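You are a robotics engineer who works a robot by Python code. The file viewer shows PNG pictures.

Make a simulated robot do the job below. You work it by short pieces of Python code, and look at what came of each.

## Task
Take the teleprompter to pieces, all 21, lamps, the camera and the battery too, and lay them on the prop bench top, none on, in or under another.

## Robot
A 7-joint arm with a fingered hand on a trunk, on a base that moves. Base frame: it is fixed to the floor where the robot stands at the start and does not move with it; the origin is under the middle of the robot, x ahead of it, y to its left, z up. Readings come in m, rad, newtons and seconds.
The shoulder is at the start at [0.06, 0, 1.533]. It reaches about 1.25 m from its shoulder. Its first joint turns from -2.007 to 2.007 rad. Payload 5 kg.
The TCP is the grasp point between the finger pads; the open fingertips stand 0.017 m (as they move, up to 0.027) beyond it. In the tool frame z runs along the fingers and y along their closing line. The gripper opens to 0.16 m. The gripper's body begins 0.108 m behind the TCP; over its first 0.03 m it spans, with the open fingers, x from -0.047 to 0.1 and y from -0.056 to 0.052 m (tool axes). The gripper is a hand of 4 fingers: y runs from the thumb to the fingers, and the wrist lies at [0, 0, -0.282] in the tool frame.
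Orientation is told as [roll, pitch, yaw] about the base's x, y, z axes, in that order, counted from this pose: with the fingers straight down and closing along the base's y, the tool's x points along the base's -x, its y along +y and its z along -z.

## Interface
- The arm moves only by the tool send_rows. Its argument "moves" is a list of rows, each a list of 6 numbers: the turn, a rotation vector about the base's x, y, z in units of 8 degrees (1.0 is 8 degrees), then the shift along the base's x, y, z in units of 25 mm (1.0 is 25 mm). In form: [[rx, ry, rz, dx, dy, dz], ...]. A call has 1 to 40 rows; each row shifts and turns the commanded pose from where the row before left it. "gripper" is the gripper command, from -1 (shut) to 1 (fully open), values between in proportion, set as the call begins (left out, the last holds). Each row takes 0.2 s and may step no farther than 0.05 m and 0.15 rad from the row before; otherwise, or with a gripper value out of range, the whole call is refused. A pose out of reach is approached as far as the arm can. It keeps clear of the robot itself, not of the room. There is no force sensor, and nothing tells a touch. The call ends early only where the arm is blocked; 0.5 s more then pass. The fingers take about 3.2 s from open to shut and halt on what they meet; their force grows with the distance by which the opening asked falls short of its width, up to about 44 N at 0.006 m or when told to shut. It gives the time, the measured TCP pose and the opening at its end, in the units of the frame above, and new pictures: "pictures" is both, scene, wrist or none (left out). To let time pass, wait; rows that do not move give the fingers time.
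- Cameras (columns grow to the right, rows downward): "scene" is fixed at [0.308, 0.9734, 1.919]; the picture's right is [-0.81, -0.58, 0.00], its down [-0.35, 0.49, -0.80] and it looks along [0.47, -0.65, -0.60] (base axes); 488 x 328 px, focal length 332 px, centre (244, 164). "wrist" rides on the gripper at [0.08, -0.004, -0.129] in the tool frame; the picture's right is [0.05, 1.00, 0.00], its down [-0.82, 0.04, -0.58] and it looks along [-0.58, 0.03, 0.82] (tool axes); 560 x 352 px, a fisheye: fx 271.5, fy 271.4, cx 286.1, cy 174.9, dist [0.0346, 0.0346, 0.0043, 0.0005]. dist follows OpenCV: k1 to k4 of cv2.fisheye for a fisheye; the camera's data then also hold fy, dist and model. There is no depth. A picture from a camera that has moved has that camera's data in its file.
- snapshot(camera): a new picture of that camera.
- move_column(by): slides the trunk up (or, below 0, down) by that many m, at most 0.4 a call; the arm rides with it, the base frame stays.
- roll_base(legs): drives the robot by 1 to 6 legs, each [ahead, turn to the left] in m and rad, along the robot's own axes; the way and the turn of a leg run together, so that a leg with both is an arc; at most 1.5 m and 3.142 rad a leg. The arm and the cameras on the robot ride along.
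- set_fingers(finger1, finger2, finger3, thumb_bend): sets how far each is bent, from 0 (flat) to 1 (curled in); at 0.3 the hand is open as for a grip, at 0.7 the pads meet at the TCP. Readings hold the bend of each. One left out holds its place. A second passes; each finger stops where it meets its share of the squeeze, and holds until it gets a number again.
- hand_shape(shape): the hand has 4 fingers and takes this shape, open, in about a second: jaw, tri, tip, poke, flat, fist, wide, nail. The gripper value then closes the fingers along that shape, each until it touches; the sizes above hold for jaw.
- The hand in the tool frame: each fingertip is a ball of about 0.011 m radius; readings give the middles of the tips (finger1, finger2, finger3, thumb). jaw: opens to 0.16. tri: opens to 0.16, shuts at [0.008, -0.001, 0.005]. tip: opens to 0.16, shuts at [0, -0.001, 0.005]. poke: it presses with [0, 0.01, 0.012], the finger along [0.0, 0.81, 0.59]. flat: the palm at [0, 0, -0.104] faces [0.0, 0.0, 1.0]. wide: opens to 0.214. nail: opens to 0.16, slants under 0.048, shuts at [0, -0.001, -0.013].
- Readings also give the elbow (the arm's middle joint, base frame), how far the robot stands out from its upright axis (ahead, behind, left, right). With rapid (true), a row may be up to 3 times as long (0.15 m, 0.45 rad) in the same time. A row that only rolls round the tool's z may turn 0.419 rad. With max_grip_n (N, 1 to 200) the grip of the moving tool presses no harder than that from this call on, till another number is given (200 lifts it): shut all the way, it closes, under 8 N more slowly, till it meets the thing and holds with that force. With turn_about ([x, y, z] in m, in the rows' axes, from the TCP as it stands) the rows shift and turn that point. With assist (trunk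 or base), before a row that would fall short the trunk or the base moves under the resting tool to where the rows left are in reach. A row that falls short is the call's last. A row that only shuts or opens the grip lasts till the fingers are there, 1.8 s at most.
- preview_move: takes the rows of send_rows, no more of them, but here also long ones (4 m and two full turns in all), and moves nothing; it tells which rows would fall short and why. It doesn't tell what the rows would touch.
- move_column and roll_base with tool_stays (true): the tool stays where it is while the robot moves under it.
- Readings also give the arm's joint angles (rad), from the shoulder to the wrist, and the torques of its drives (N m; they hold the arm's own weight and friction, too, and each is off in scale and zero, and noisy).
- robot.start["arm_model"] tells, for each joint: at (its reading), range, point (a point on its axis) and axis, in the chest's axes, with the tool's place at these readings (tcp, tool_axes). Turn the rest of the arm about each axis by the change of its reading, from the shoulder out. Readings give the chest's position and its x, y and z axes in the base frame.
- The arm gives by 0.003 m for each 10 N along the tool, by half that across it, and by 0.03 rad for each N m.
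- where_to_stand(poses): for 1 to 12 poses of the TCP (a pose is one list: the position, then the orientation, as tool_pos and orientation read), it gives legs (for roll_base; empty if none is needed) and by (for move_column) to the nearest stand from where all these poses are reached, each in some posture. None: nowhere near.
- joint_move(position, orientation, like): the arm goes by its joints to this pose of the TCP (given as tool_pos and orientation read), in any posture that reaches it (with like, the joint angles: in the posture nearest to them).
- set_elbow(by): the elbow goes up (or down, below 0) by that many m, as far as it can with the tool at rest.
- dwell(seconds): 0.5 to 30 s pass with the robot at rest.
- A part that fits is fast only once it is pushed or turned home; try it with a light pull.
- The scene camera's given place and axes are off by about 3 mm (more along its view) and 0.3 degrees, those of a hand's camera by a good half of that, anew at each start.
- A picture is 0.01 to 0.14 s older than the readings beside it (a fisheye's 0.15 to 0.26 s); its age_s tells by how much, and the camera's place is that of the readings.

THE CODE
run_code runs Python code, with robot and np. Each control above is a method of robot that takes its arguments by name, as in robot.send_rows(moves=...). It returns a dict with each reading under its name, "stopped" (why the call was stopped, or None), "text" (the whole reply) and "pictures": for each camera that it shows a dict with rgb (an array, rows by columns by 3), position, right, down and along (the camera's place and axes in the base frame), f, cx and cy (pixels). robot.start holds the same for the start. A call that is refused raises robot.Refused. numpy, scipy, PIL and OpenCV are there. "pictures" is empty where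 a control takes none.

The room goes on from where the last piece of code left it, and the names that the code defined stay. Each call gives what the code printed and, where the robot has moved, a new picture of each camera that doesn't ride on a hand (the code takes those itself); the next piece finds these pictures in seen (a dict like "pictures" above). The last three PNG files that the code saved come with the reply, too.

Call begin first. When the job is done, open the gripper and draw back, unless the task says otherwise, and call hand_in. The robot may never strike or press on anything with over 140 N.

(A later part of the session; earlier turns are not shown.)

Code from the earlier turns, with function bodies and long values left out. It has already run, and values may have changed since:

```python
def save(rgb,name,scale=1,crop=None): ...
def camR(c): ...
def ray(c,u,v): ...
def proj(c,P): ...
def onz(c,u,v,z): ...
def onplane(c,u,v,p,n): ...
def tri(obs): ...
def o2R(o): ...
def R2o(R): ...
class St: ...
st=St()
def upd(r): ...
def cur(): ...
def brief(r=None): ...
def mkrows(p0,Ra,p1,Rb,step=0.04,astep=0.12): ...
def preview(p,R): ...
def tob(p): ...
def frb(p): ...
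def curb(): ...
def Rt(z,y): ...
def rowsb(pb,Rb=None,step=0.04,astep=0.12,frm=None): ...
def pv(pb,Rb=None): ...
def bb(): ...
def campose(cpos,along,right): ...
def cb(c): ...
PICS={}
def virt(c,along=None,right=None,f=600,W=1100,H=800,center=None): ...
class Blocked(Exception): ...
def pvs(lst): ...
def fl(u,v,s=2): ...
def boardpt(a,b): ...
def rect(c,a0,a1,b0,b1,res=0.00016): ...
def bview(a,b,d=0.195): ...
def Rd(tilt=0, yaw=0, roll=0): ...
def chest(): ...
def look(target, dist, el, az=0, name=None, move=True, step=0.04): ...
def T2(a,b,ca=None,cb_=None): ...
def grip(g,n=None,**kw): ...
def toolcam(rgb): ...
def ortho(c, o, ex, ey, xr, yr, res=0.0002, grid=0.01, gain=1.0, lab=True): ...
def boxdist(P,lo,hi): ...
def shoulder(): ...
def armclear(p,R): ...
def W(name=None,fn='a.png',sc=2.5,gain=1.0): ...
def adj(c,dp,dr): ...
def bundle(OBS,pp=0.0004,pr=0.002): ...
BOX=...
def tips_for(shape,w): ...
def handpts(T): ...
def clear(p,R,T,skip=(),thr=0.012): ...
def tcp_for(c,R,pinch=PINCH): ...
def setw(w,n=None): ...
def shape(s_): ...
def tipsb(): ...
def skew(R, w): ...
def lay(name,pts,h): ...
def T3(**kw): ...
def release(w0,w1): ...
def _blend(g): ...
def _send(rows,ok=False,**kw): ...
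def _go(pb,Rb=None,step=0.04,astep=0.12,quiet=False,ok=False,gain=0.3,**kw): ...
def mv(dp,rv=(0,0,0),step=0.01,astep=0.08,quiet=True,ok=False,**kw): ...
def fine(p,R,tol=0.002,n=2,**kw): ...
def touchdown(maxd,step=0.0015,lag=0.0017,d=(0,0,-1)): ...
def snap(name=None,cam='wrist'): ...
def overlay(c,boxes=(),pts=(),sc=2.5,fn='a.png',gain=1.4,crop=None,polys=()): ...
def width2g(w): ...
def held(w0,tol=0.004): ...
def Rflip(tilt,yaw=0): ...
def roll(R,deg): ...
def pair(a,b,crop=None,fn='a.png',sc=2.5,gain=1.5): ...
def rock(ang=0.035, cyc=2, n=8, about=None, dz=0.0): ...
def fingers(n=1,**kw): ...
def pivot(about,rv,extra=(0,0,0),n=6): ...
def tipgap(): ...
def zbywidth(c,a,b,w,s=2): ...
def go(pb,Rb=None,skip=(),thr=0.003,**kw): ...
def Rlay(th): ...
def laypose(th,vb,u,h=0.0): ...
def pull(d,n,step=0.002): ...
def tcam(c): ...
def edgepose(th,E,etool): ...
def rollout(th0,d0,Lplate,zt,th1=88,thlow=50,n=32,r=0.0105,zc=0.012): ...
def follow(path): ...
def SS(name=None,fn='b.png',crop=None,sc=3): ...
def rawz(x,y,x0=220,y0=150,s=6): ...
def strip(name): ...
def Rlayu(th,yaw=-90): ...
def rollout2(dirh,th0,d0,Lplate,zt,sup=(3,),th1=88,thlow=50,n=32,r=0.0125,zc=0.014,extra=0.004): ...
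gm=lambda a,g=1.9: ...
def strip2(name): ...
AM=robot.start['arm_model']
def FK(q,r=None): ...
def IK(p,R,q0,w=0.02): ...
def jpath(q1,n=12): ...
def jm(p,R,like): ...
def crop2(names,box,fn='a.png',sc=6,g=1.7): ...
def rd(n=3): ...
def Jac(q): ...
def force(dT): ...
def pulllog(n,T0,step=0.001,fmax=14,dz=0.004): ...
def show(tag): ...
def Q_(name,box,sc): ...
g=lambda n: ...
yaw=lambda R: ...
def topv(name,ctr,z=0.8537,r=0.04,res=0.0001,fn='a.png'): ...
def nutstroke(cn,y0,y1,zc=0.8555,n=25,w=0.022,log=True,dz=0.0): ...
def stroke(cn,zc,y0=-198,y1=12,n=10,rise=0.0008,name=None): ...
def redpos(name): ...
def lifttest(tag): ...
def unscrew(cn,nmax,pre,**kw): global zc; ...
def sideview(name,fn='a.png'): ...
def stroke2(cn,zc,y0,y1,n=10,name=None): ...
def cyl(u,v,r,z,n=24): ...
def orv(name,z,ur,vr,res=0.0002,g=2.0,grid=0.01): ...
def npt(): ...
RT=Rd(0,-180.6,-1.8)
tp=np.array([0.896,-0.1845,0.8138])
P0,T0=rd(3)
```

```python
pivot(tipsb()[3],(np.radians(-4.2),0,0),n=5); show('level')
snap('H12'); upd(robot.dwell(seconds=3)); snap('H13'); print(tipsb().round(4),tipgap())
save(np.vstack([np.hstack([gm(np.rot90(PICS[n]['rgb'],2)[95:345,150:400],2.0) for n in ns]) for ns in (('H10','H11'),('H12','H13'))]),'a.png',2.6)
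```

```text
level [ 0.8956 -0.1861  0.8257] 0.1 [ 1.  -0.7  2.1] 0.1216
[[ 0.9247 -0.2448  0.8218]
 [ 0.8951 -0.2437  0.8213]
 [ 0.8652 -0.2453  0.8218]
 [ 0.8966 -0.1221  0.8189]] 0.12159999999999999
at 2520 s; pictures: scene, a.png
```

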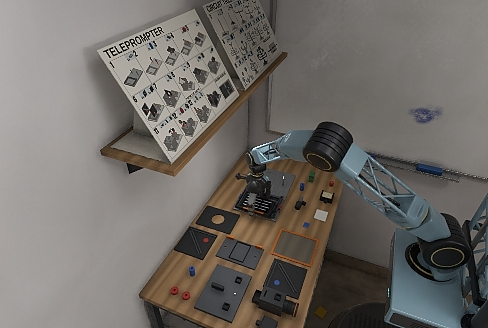

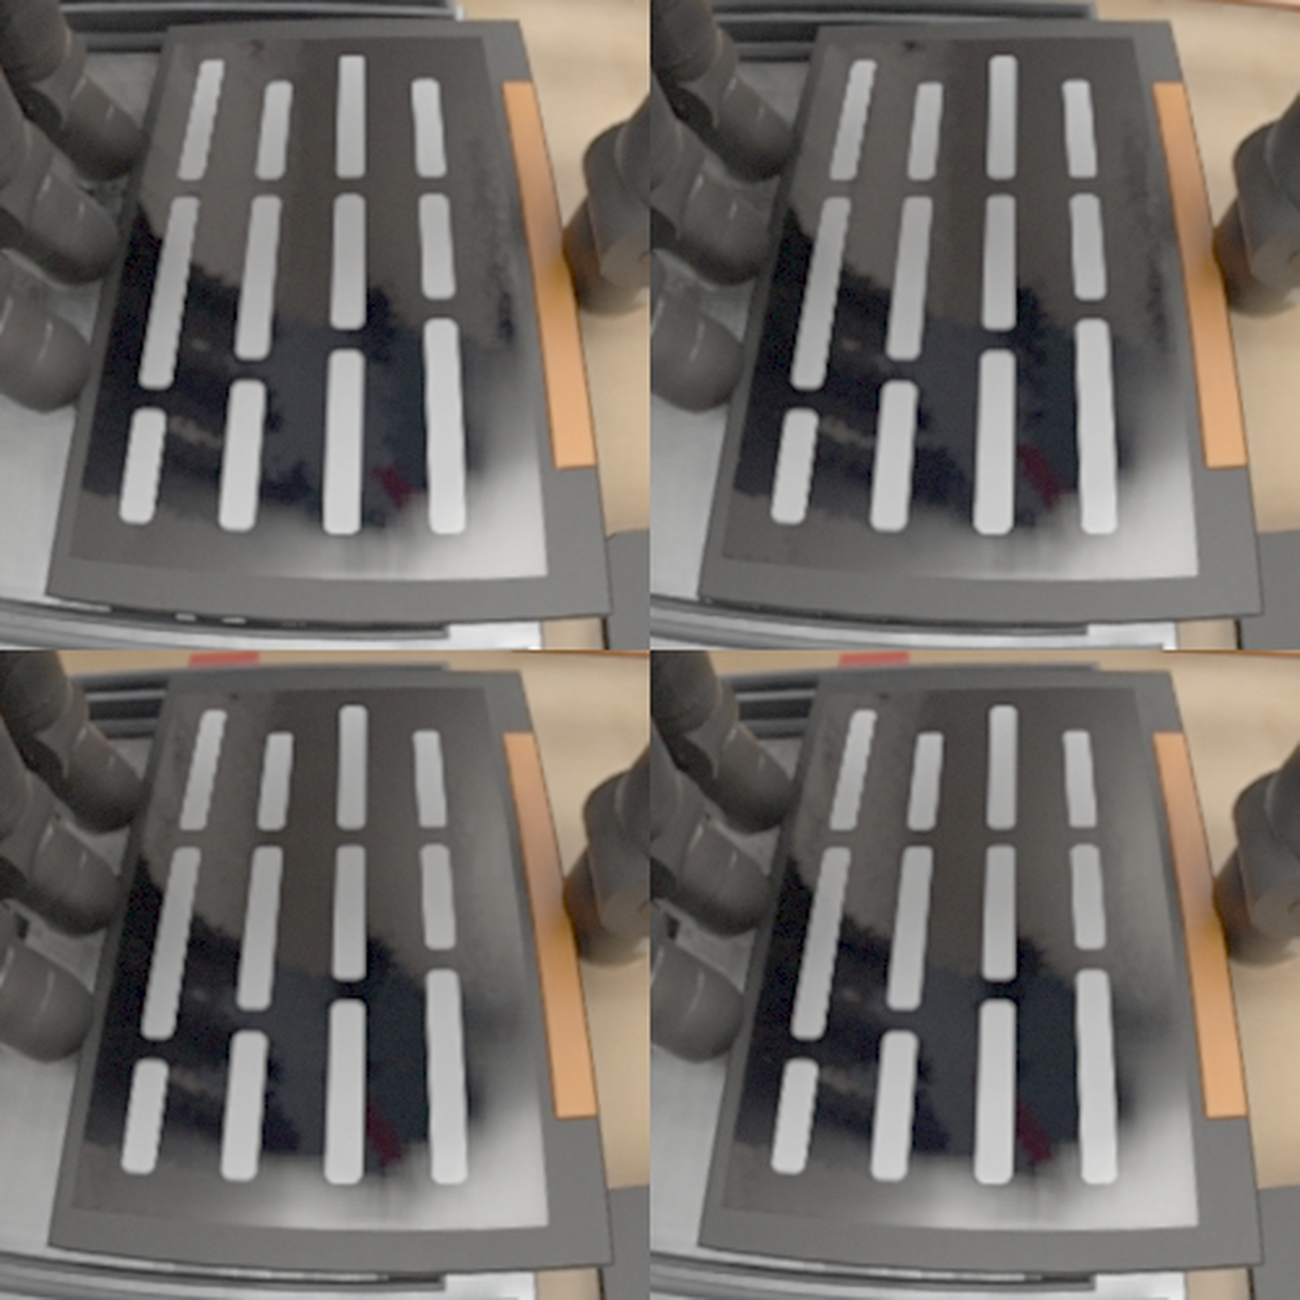

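```python
g0=tipgap()
def chk():
    assert abs(tipgap()-g0)<0.003, tipgap()
mv((0,0,0.004),step=0.002); chk()
mv((0,0.06,0),step=0.006); chk()
mv((0,0.062,0),step=0.006); chk()
mv((-0.043,0,0),step=0.006); chk()
mv((0,0,-0.02),step=0.004); chk(); bb(); print(tipsb().round(4))
W('H14','a.png',2.5,1.8); SS('sH','b.png',(205,190,325,280),10)
```

```text
t 2529.3 P [ 0.8548 -0.0636  0.8101] z [-0.006 -0.038 -0.999] y [-0.018 -0.999  0.038] w 0.0962 stop None q [-0.41  0.81 -0.65  1.81  0.64  0.75  1.01] elb [0.56 0.13 1.4 ]
[[ 0.8839 -0.1222  0.8063]
 [ 0.8543 -0.1211  0.8057]
 [ 0.8244 -0.1227  0.8061]
 [ 0.8558  0.0005  0.8036]]
at 2530 s; pictures: scene, a.png, b.png
```

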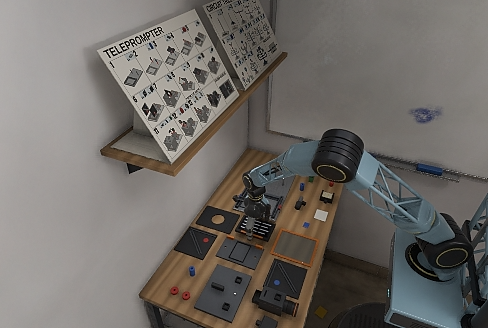

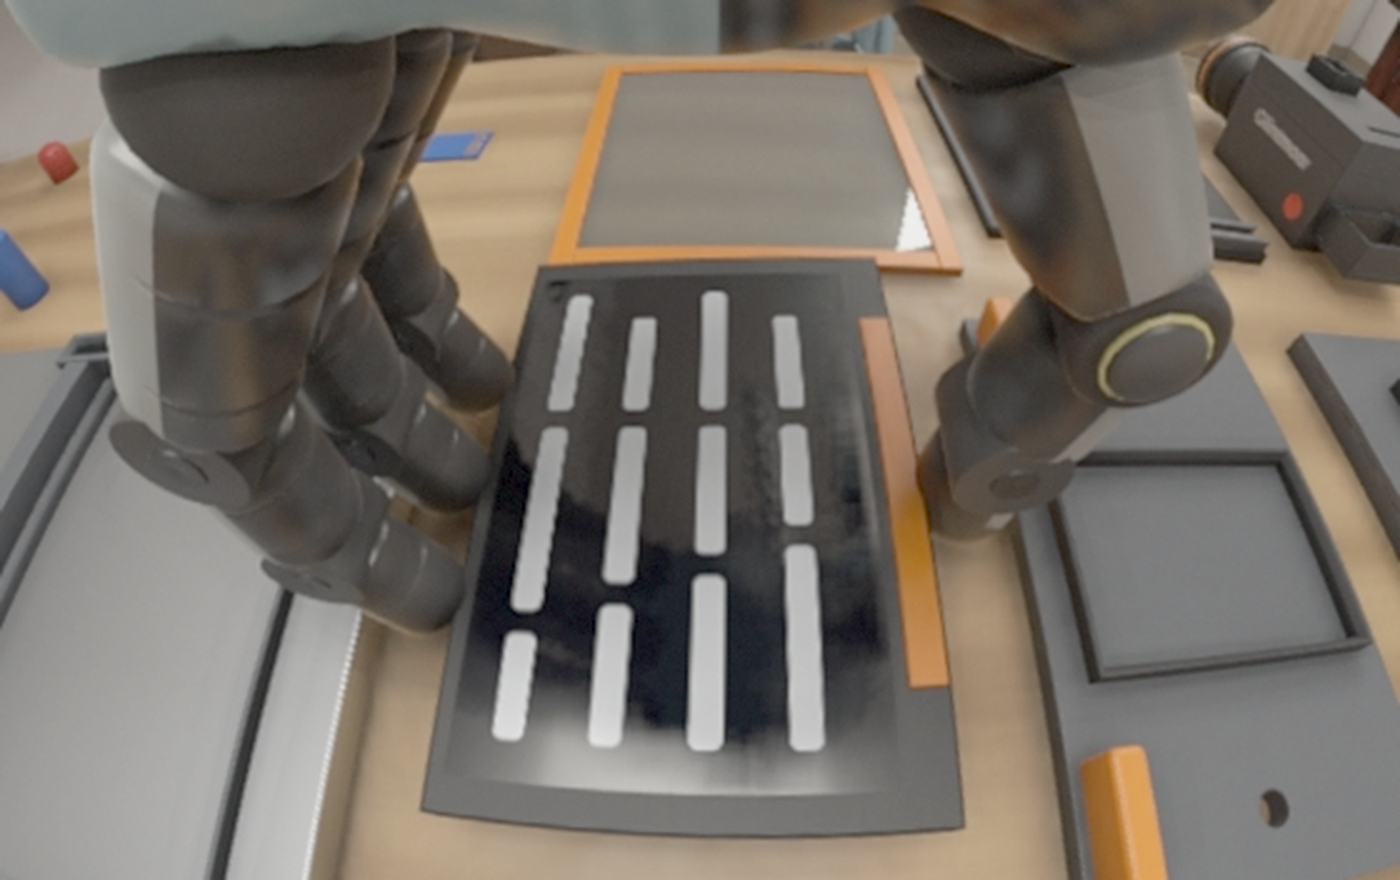

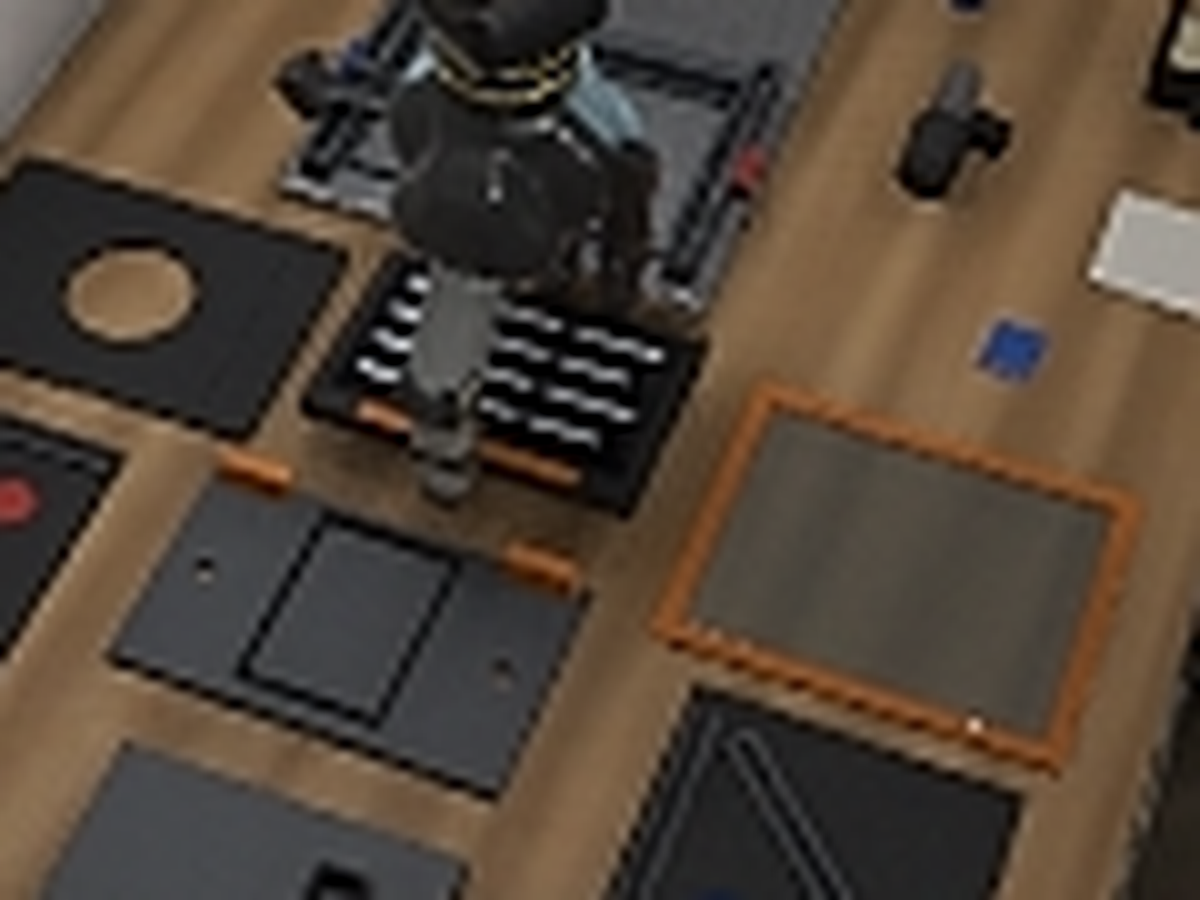

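```python
mv((-0.005,-0.0015,0),step=0.003)
pivot(tipsb()[3],(np.radians(1.8),0,0),n=3)
P0,T0=rd(2)
mv((0,0,-0.005),step=0.002)
for i in range(10):
    mv((0,0,-0.001)); P=show('dn'); print(tipsb()[:,2].round(4).tolist())
    if P[2]-st.cmd[0][2]>0.0018 and i>1: break
W('H15','a.png',2,1.8)
```

```text
dn [ 0.8508 -0.0648  0.802 ] -0.2 [-1.3  0.7 -0.4] 0.1216
[0.7966, 0.796, 0.7963, 0.7972]
dn [ 0.8494 -0.065   0.8011] -0.3 [ 0.2 -0.4  0.3] 0.1216
[0.7958, 0.7951, 0.7954, 0.7963]
dn [ 0.8495 -0.0642  0.7998] 0.0 [-1.1 -1.1  1.7] 0.1216
[0.7944, 0.7938, 0.7941, 0.795]
dn [ 0.8498 -0.0651  0.7978] 1.0 [-0.2 -1.4 -0.2] 0.1216
[0.7924, 0.7918, 0.7921, 0.793]
dn [ 0.8486 -0.0647  0.797 ] 0.8 [-0.1  0.6 -1.9] 0.1216
[0.7919, 0.7913, 0.7915, 0.7919]
dn [ 0.8486 -0.0647  0.7969] -0.1 [ 2.2  0.3 -5.4] 0.1216
[0.7918, 0.7912, 0.7914, 0.7918]
dn [ 0.8486 -0.0648  0.7968] -1.0 [ 2.9 -1.  -9.6] 0.1216
[0.7916, 0.7909, 0.7912, 0.7919]
dn [ 0.8486 -0.065   0.7967] -1.9 [ -0.2  -0.2 -10. ] 0.1216
[0.7916, 0.7908, 0.791, 0.7918]
at 2540 s; pictures: scene, a.png
```

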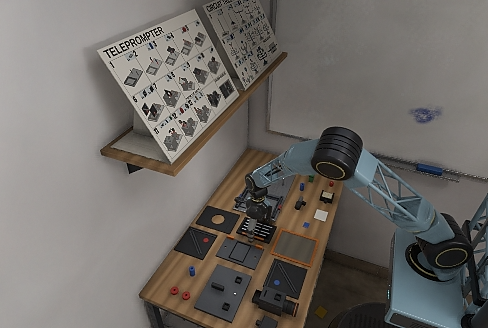

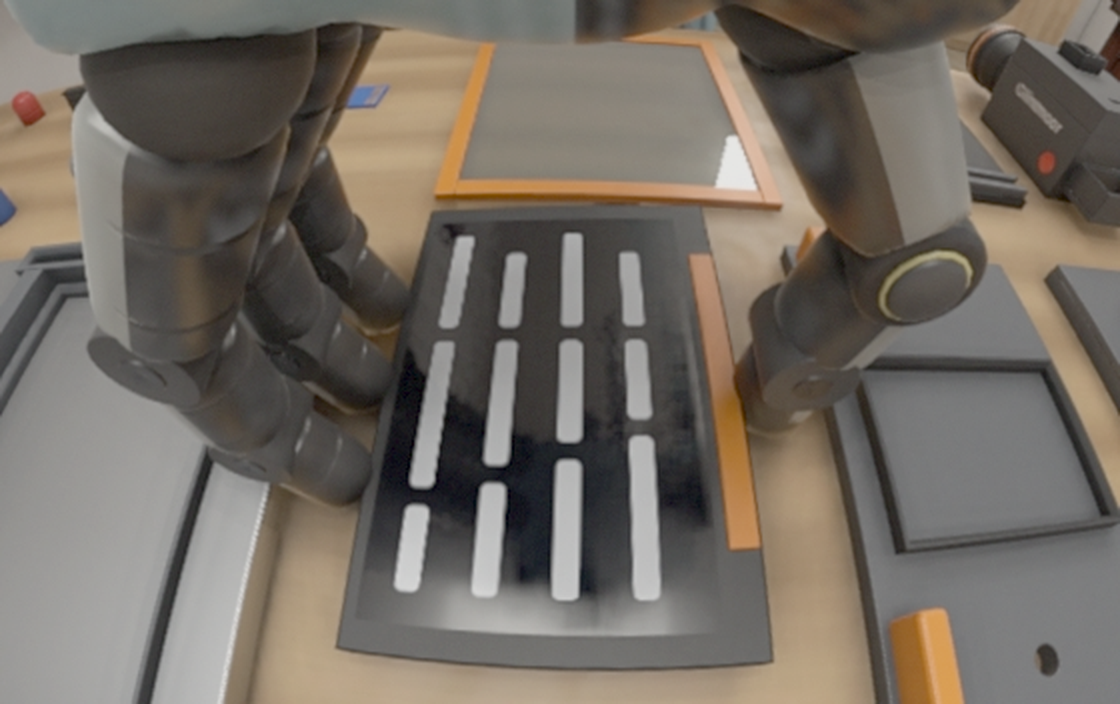

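```python
mv((0,0,0.002))
for w in (0.096,0.100,0.104,0.108): grip(width2g(w)); print(st.r['gripper_width'],tipgap())
mv((0,0,0.03),step=0.005)
go((0.86,-0.065,0.95),Rd(0,-180),quiet=True)
BOX['tablet_']=((0.77,-0.119,0.782),(0.927,-0.013,0.794))
setw(0.16)
W('H16','a.png',2.5,1.6); SS('sH2','b.png',(130,140,360,328),5.5)
```

```text
0.098 0.1248
0.0995 0.1255
0.1044 0.13240000000000002
0.1087 0.1364
at 2549 s; pictures: scene, a.png, b.png
```

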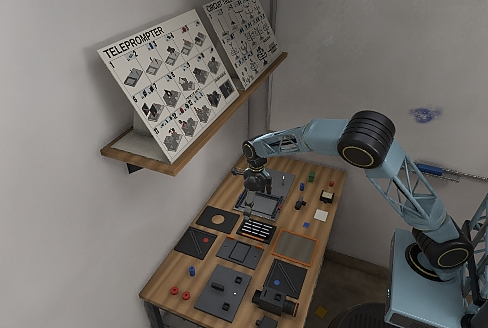

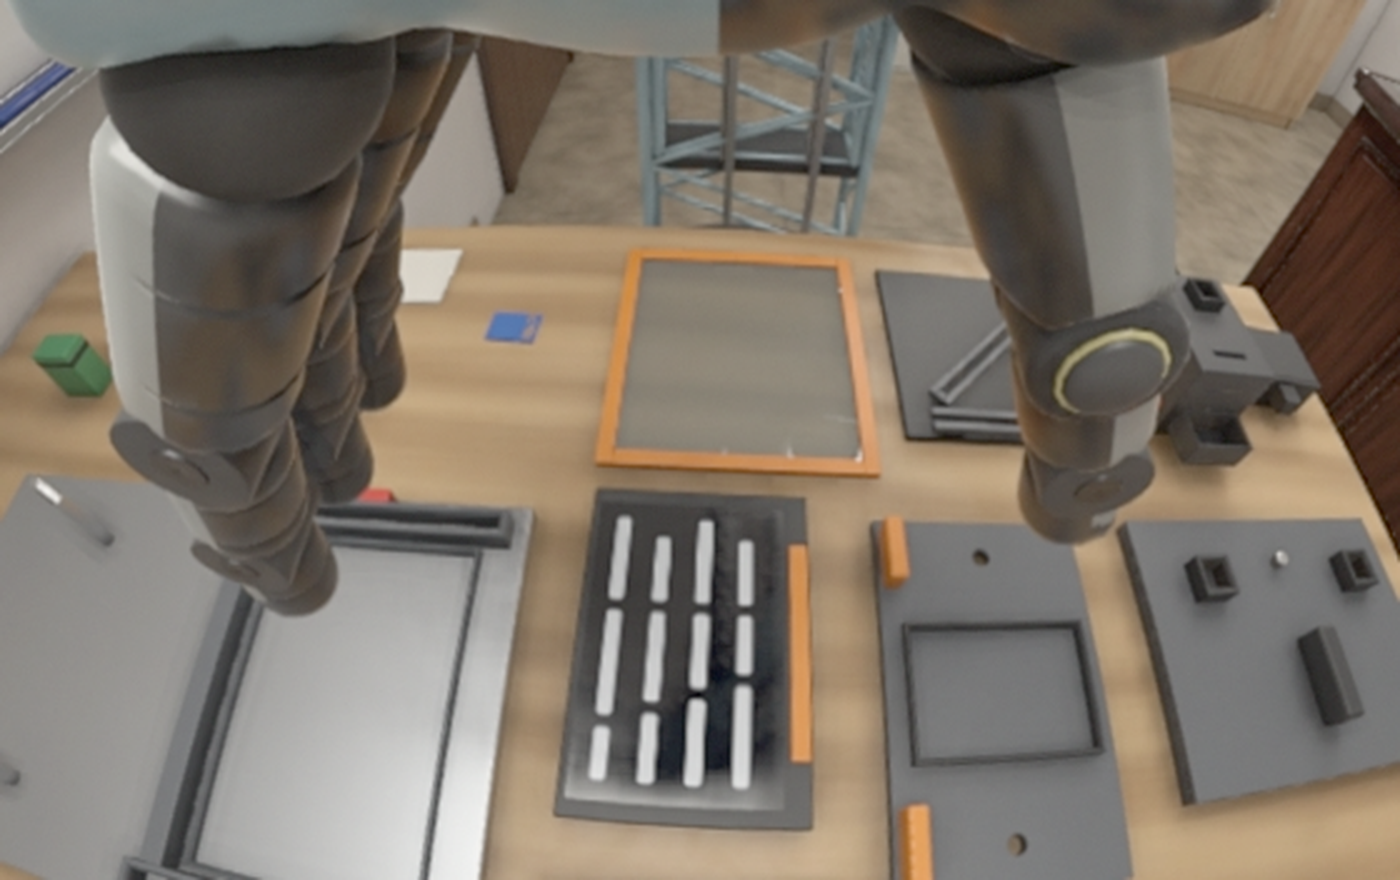

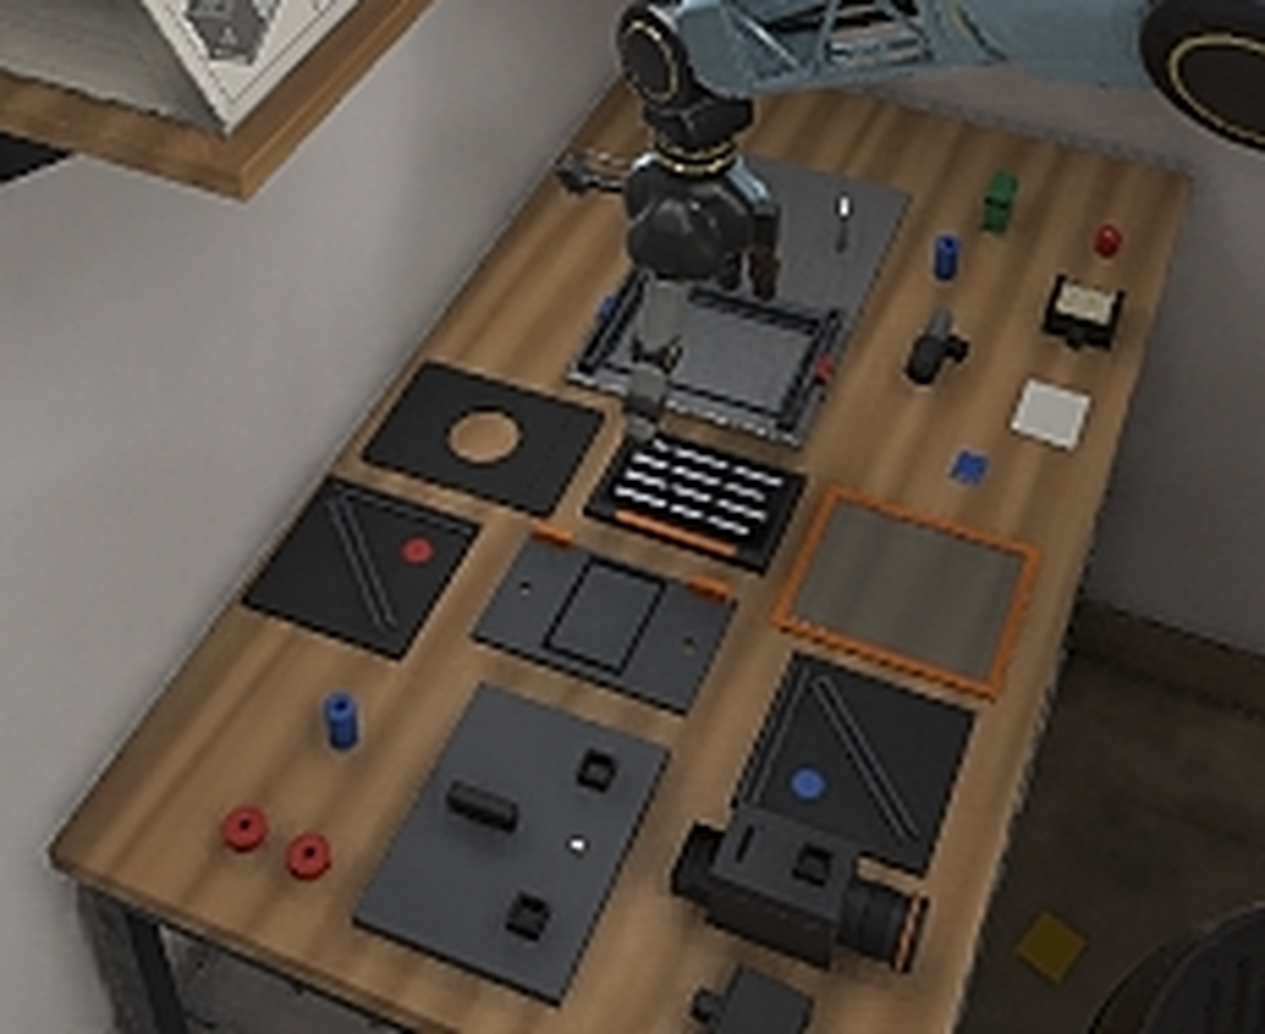

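```python
go((0.82,-0.05,1.0),Rd(0,-90),quiet=True)
go((0.72,-0.05,1.02),Rd(0,0),quiet=True); bb()
print(st.r['text'])
print(shoulder())
print(AM['range'])
s=SS('sF','b.png',(290,280,370,328),14)
```

```text
t 2555.5 P [ 0.7199 -0.0516  1.0203] z [ 0.008 -0.001 -1.   ] y [-0.005  1.    -0.001] w 0.1602 stop None q [-0.05  0.2  -0.15  2.06  0.04  0.87 -1.7 ] elb [ 0.34 -0.01  1.56]
clock: 2555.5
tool_pos: [0.7136, 0.1082, 1.0203]
orientation: [-0.001, -0.008, 0.227]
gripper_width: 0.1602
shape: jaw
bend: [0.3, 0.3, 0.3, 0.28]
fingertips: [[0.0302, 0.0912, 0.0066], [-0.0008, 0.0906, 0.006], [-0.0295, 0.0914, 0.0064], [0.0003, -0.0932, 0.0033]]
joint angles: [-0.047, 0.202, -0.154, 2.065, 0.042, 0.871, -1.702]
joint torques: [-9.7, -27.71, -0.09, -16.82, 0.08, 0.08, 0.58]
elbow: [0.3328, 0.0687, 1.5644]
joints allow a turn about the tool's z of: [4.014, -1.396]
trunk travel left (down, up): [-0.438, 0.552]
robot x, y, heading: [0.1391, 0.0219, 0.226]
stands out: [0.64, 0.31, 0.35, 0.35]
chest position: [0.1348, 0.0233, 1.0821]
chest axes: [[0.9745, 0.2245, -0.0001], [-0.2245, 0.9745, 0.0], [0.0001, 0.0, 1.0]]
[ 0.1966 -0.0067  1.0821]
[[-1.95477, 1.95477], [-0.31416, 2.70526], [-2.56563, 2.56563], [0.03491, 2.56563], [-2.86234, 2.86234], [-2.00713, 2.00713], [-3.00197, 3.00197]]
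at 2556 s; pictures: scene, b.png
```

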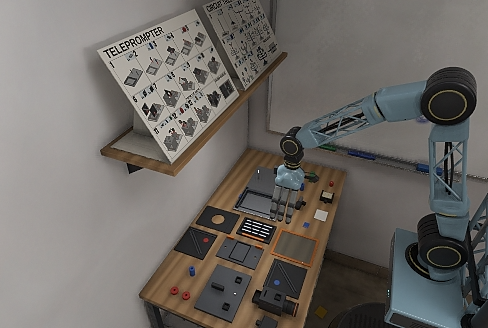

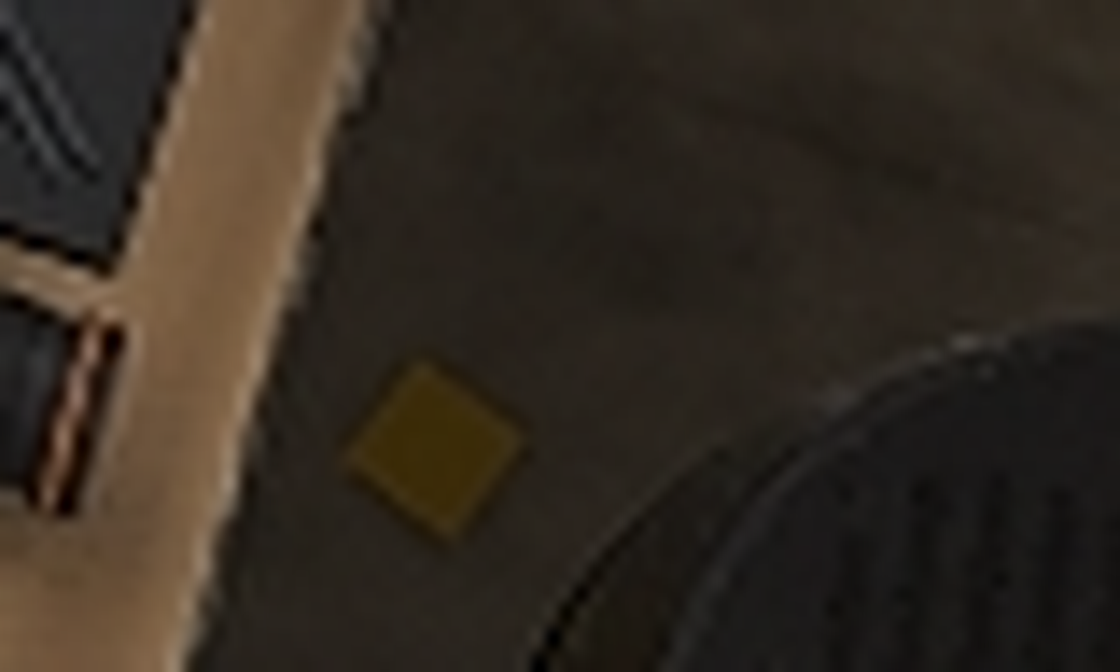

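```python
s=PICS['sF']
cs=[(420,356),(528,437),(450,546),(342,462)]
FC=np.array([onz(s,290+x/14-0.5,280+y/14-0.5,0.003) for x,y in cs]); print(FC.round(4),FC.mean(0).round(4))
for i in range(4):
    d=FC[(i+1)%4]-FC[i]; print(round(np.linalg.norm(d),4),round(np.degrees(np.arctan2(d[1],d[0])),1))
save(np.vstack([np.hstack([gm(np.rot90(PICS[n]['rgb'],2),1.5) for n in ns]) for ns in (('u0','u1'),('u2','b0'))]),'a.png',1.5)
for n in ('u0','u1','u2','b0'): print(n,PICS[n]['position'].round(2),PICS[n]['along'].round(2))
save(gm(np.rot90(PICS['H16']['rgb'],2)[0:130,130:560],1.4),'c.png',3.5)
```

```text
[[ 0.519  -0.3089  0.003 ]
 [ 0.4678 -0.2904  0.003 ]
 [ 0.4882 -0.2294  0.003 ]
 [ 0.539  -0.2479  0.003 ]] [ 0.5035 -0.2691  0.003 ]
0.0544 160.1
0.0643 71.6
0.0541 -20.1
0.0641 -108.1
u0 [ 0.49 -0.11  1.1 ] [ 0.78  0.03 -0.62]
u1 [ 0.63 -0.04  1.02] [0.77 0.26 0.58]
u2 [0.63 0.1  1.11] [0.26 0.3  0.92]
b0 [0.66 0.12 1.57] [ 0.88 -0.01 -0.48]
at 2556 s; pictures: a.png, c.png
```

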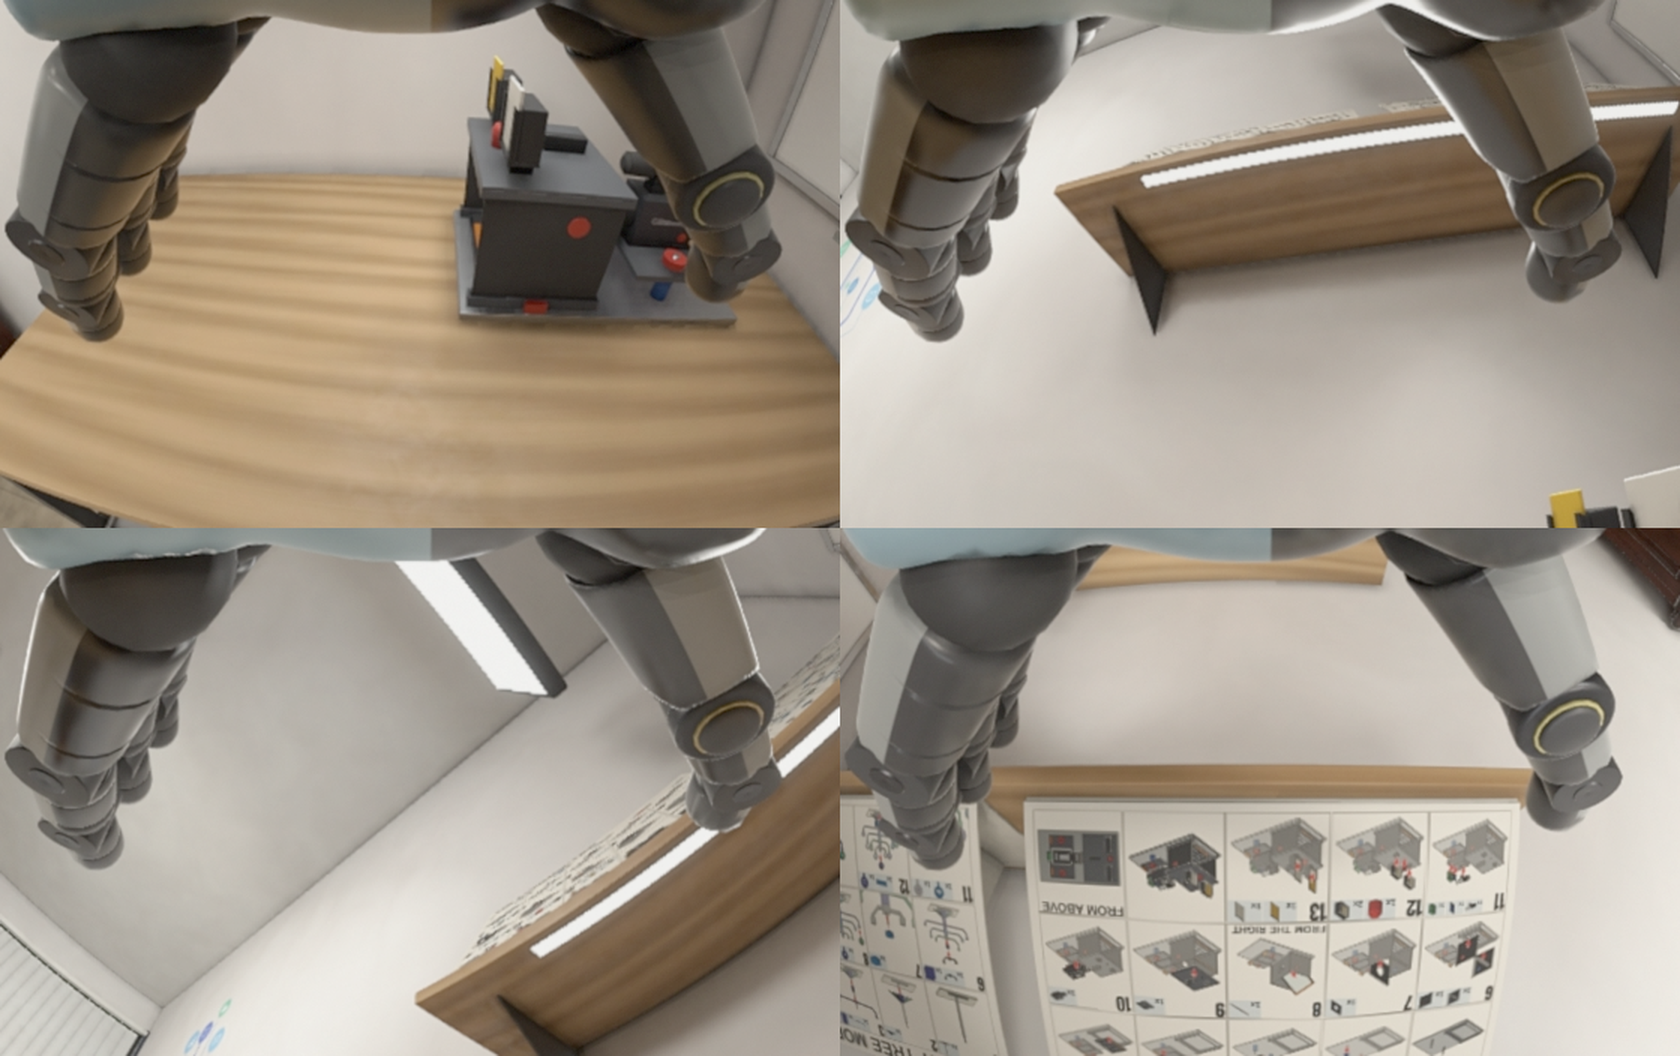

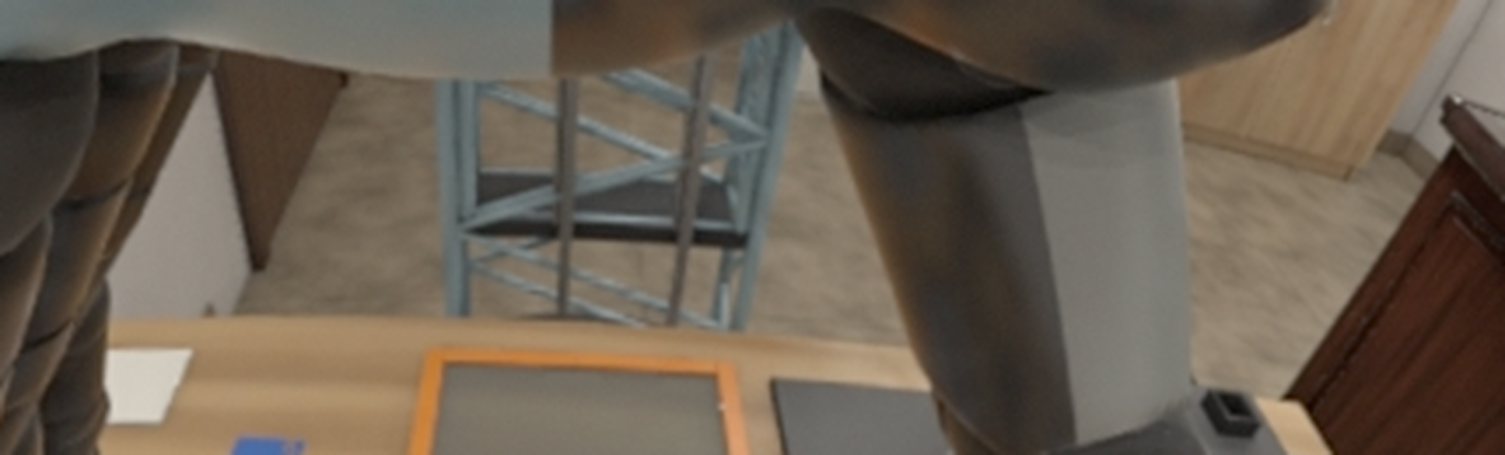

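```python
r=upd(robot.roll_base(legs=[[-0.40,0]])); st.cmd=curb(); bb(); print(r['robot x, y, heading'],r['stopped'],r['stands out'])
W('U0','a.png',2.5,1.8)
```

```text
t 2558.4 P [ 0.3234 -0.0544  1.0211] z [ 0.006 -0.001 -1.   ] y [ 0.001  1.    -0.001] w 0.1602 stop None q [-0.05  0.2  -0.15  2.06  0.04  0.87 -1.7 ] elb [-0.06 -0.01  1.56]
[-0.2586, -0.0637, 0.226] None [0.639, 0.31, 0.35, 0.35]
at 2559 s; pictures: scene, a.png
```

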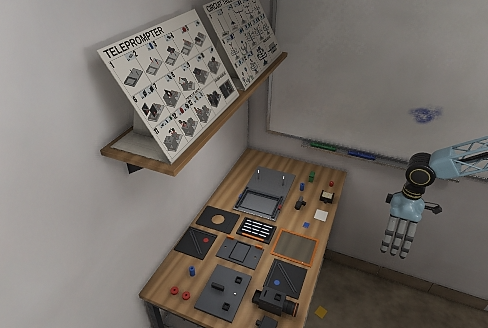

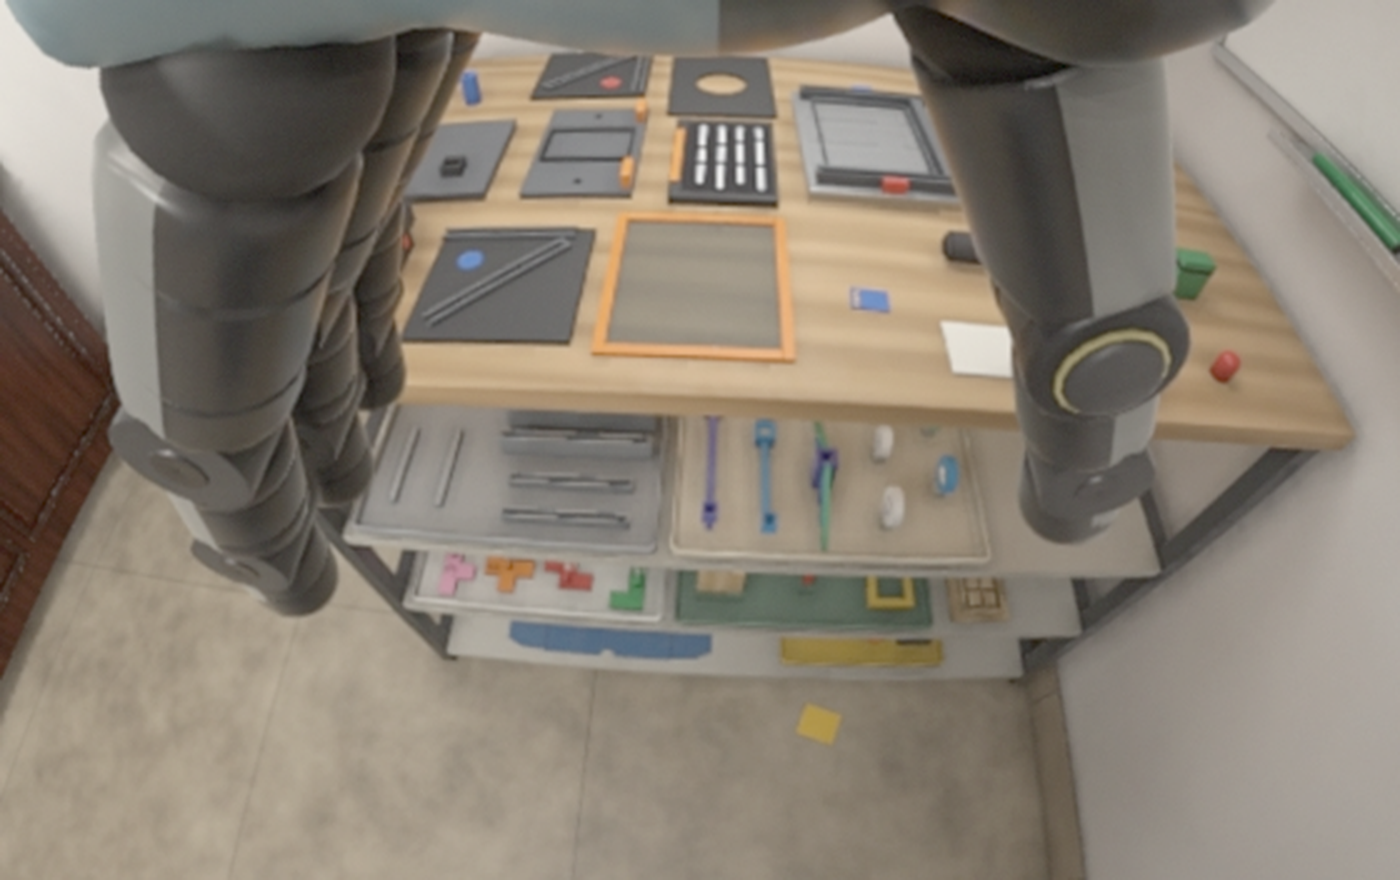

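```python
r=upd(robot.move_column(by=-0.4)); st.cmd=curb(); bb(); print(r['trunk travel left (down, up)'],r['stopped'])
W('U1','a.png',2.5,1.8)
go((0.33,-0.22,0.36),Rd(0,0),quiet=True); bb(); print(st.r['trunk travel left (down, up)'],st.r['chest position'])
W('U2','b.png',2.5,1.8)
```

```text
t 2564.2 P [ 0.3238 -0.0534  0.6197] z [ 0.007 -0.    -1.   ] y [0.002 1.    0.   ] w 0.1602 stop None q [-0.05  0.21 -0.15  2.07  0.04  0.87 -1.7 ] elb [-0.05 -0.01  1.16]
[-0.038, 0.952] None
t 2566.9 P [ 0.3295 -0.2183  0.3588] z [-0.002  0.001 -1.   ] y [0.001 1.    0.001] w 0.1602 stop None q [ 0.31  0.68 -0.09  2.05  0.15  0.42 -2.08] elb [ 0.13 -0.12  1.05]
[-0.038, 0.952] [-0.2518, -0.0658, 0.6845]
at 2567 s; pictures: scene, a.png, b.png
```

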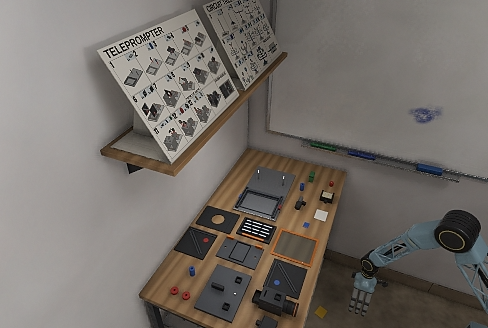

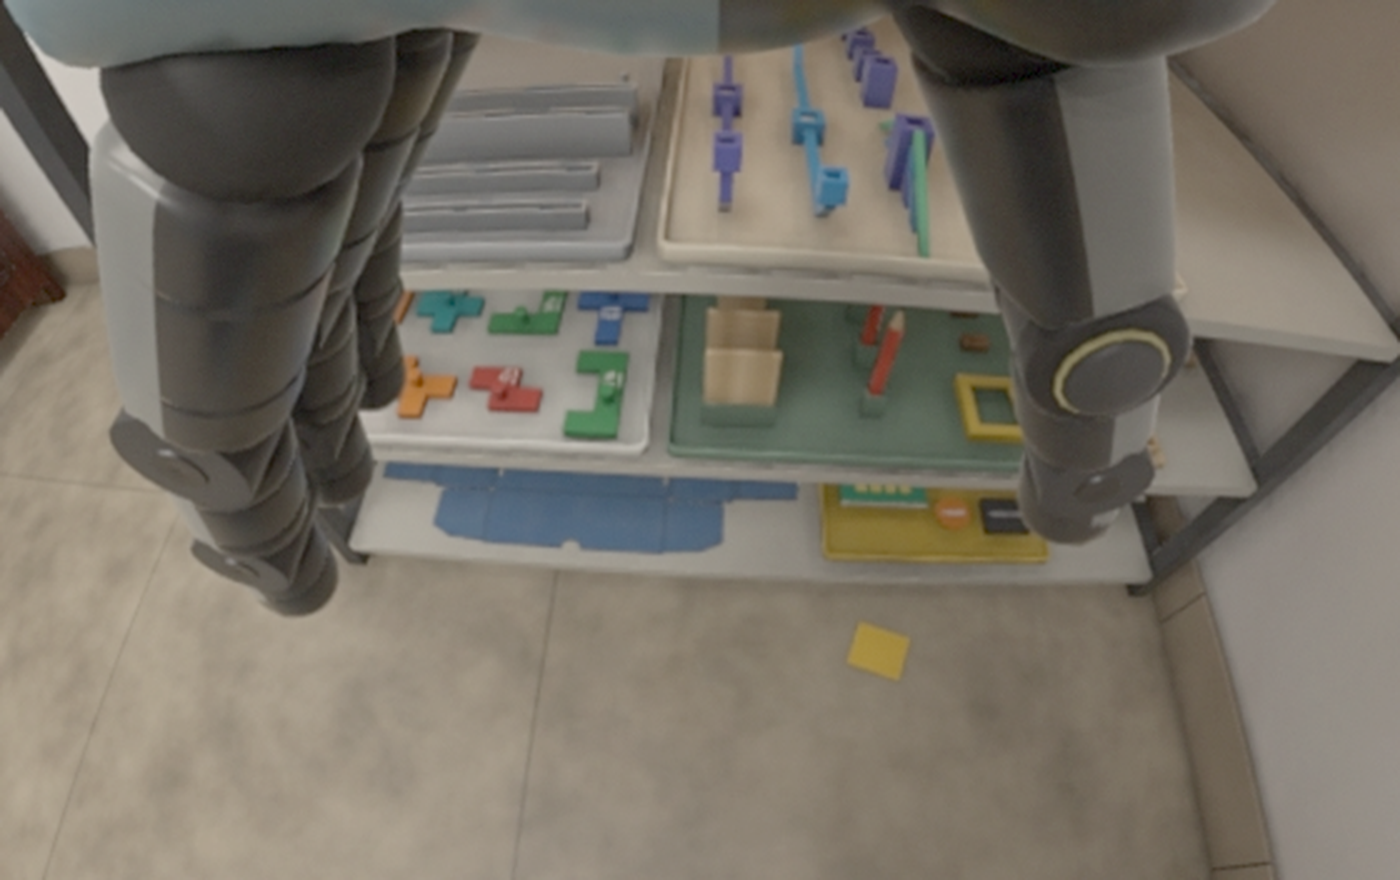

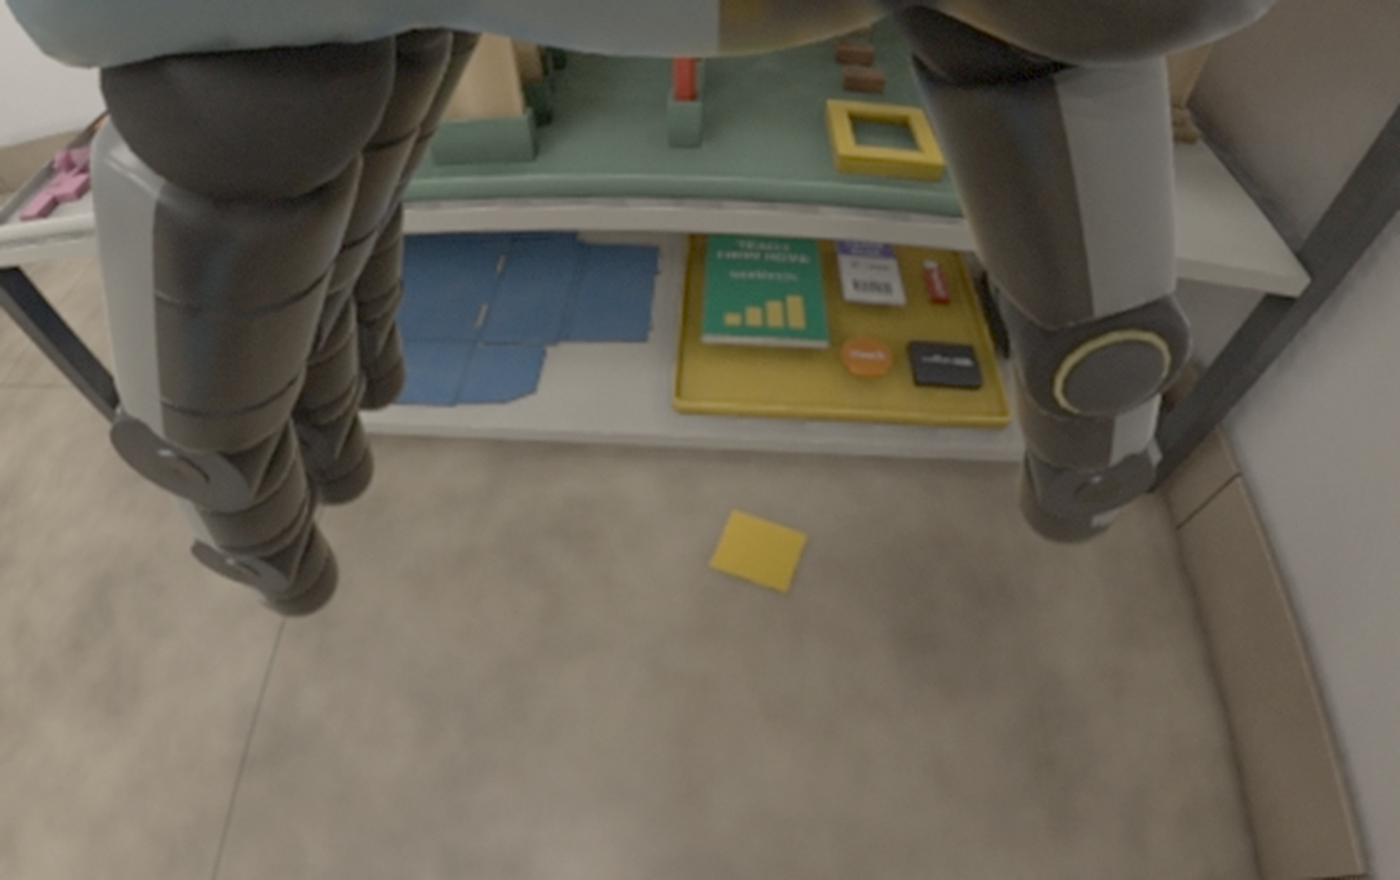

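```python
def o_(n,x,y): return (PICS[n],)+fl(x,y,2.5)
print('mid shelf corner bottom',tri([o_('U0',1078,636),o_('U1',1250,496),o_('U2',1297,297)]))
print('top shelf corner bottom',tri([o_('U0',1157,576),o_('U1',1391,360)]))
print('yellow tray L',tri([o_('U0',781,664),o_('U1',825,558),o_('U2',674,410)]))
print('yellow tray R',tri([o_('U0',942,664),o_('U1',1046,560),o_('U2',1008,425)]))
for k,(a,b) in enumerate([((861,622),(733,510)),((910,637),(807,534)),((899,680),(786,592)),((848,662),(710,566))]):
    print('filter',tri([o_('U1',*a),o_('U2',*b)]),onz(*o_('U2',*b),0.003).round(4))
def edge2(obs):
    # front edge as a line along v: intersect rays in the u-z plane
    A=[];b=[]
    for c,u,v in obs:
        o,d=ray(c,u,v); n=np.array([d[2],-d[0]]); n/=np.linalg.norm(n); A.append(n); b.append(n@o[[0,2]])
    return np.linalg.lstsq(np.array(A),np.array(b),rcond=None)[0].round(3)
print('low shelf bottom edge',edge2([o_('U0',820,679),o_('U1',880,585),o_('U2',760,451)]))
print('mid shelf bottom edge',edge2([o_('U0',820,637),o_('U1',900,485),o_('U2',760,233)]))
print('top shelf bottom edge',edge2([o_('U0',850,577),o_('U1',900,306)]))
```

```text
mid shelf corner bottom (array([ 0.5512, -0.6263,  0.2547]), [0.0014, 0.0007, 0.0018])
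top shelf corner bottom (array([ 0.5523, -0.6285,  0.4645]), [0.0023, 0.0023])
yellow tray L (array([ 0.5737, -0.1969,  0.0665]), [0.0002, 0.0003, 0.0005])
yellow tray R (array([ 0.5737, -0.4726,  0.0662]), [0.0011, 0.0013, 0.0005])
filter (array([ 0.5191, -0.2474,  0.0091]), [0.0001, 0.0001]) [ 0.5225 -0.2476  0.003 ]
filter (array([ 0.5032, -0.308 ,  0.0019]), [0.0, 0.0]) [ 0.5026 -0.3078  0.003 ]
filter (array([ 0.4499, -0.2889,  0.006 ]), [0.0004, 0.0004]) [ 0.4515 -0.2896  0.003 ]
filter (array([ 0.4721, -0.2306,  0.002 ]), [0.0004, 0.0004]) [ 0.4714 -0.2304  0.003 ]
low shelf bottom edge [0.555 0.041]
mid shelf bottom edge [0.555 0.254]
top shelf bottom edge [0.552 0.466]
at 2567 s; pictures: none, as the robot has not moved
```

```python
BOX['under']=((0.55,-0.67,0.038),(1.15,0.40,0.78))
r=upd(robot.move_column(by=-0.03)); st.cmd=curb()
shape('tip'); print(setw(0.008,5),np.round(st.r['fingertips'],4).tolist())
RF=Rd(6,-18.4)
cF=np.array([0.487,-0.2689,0.003])
print(pvs([((0.40,-0.26,0.10),RF),((0.485,-0.268,0.05),RF),((0.485,-0.268,0.017),RF),((0.36,-0.25,0.017),RF)]))
print(clear(np.array([0.485,-0.268,0.017]),RF,st.r['fingertips'],thr=0.06))
go((0.40,-0.26,0.12),RF,quiet=True,step=0.03); bb()
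W('U3','a.png',2.5,1.8)
```

```text
0.0076 [[0.0301, 0.1229, -0.0126], [0.0, 0.0141, 0.006], [-0.0299, 0.1227, -0.014], [-0.0003, -0.0173, 0.0045]]
5 every row is in reach
[('under', 'f3.0', -9.9)]
t 2575.1 P [ 0.3999 -0.2592  0.1186] z [ 0.099 -0.036 -0.994] y [ 0.315  0.949 -0.003] w 0.0076 stop None q [ 0.37  1.11 -0.04  1.78  0.28  0.15 -1.91] elb [ 0.24 -0.18  0.84]
at 2576 s; pictures: scene, a.png
```

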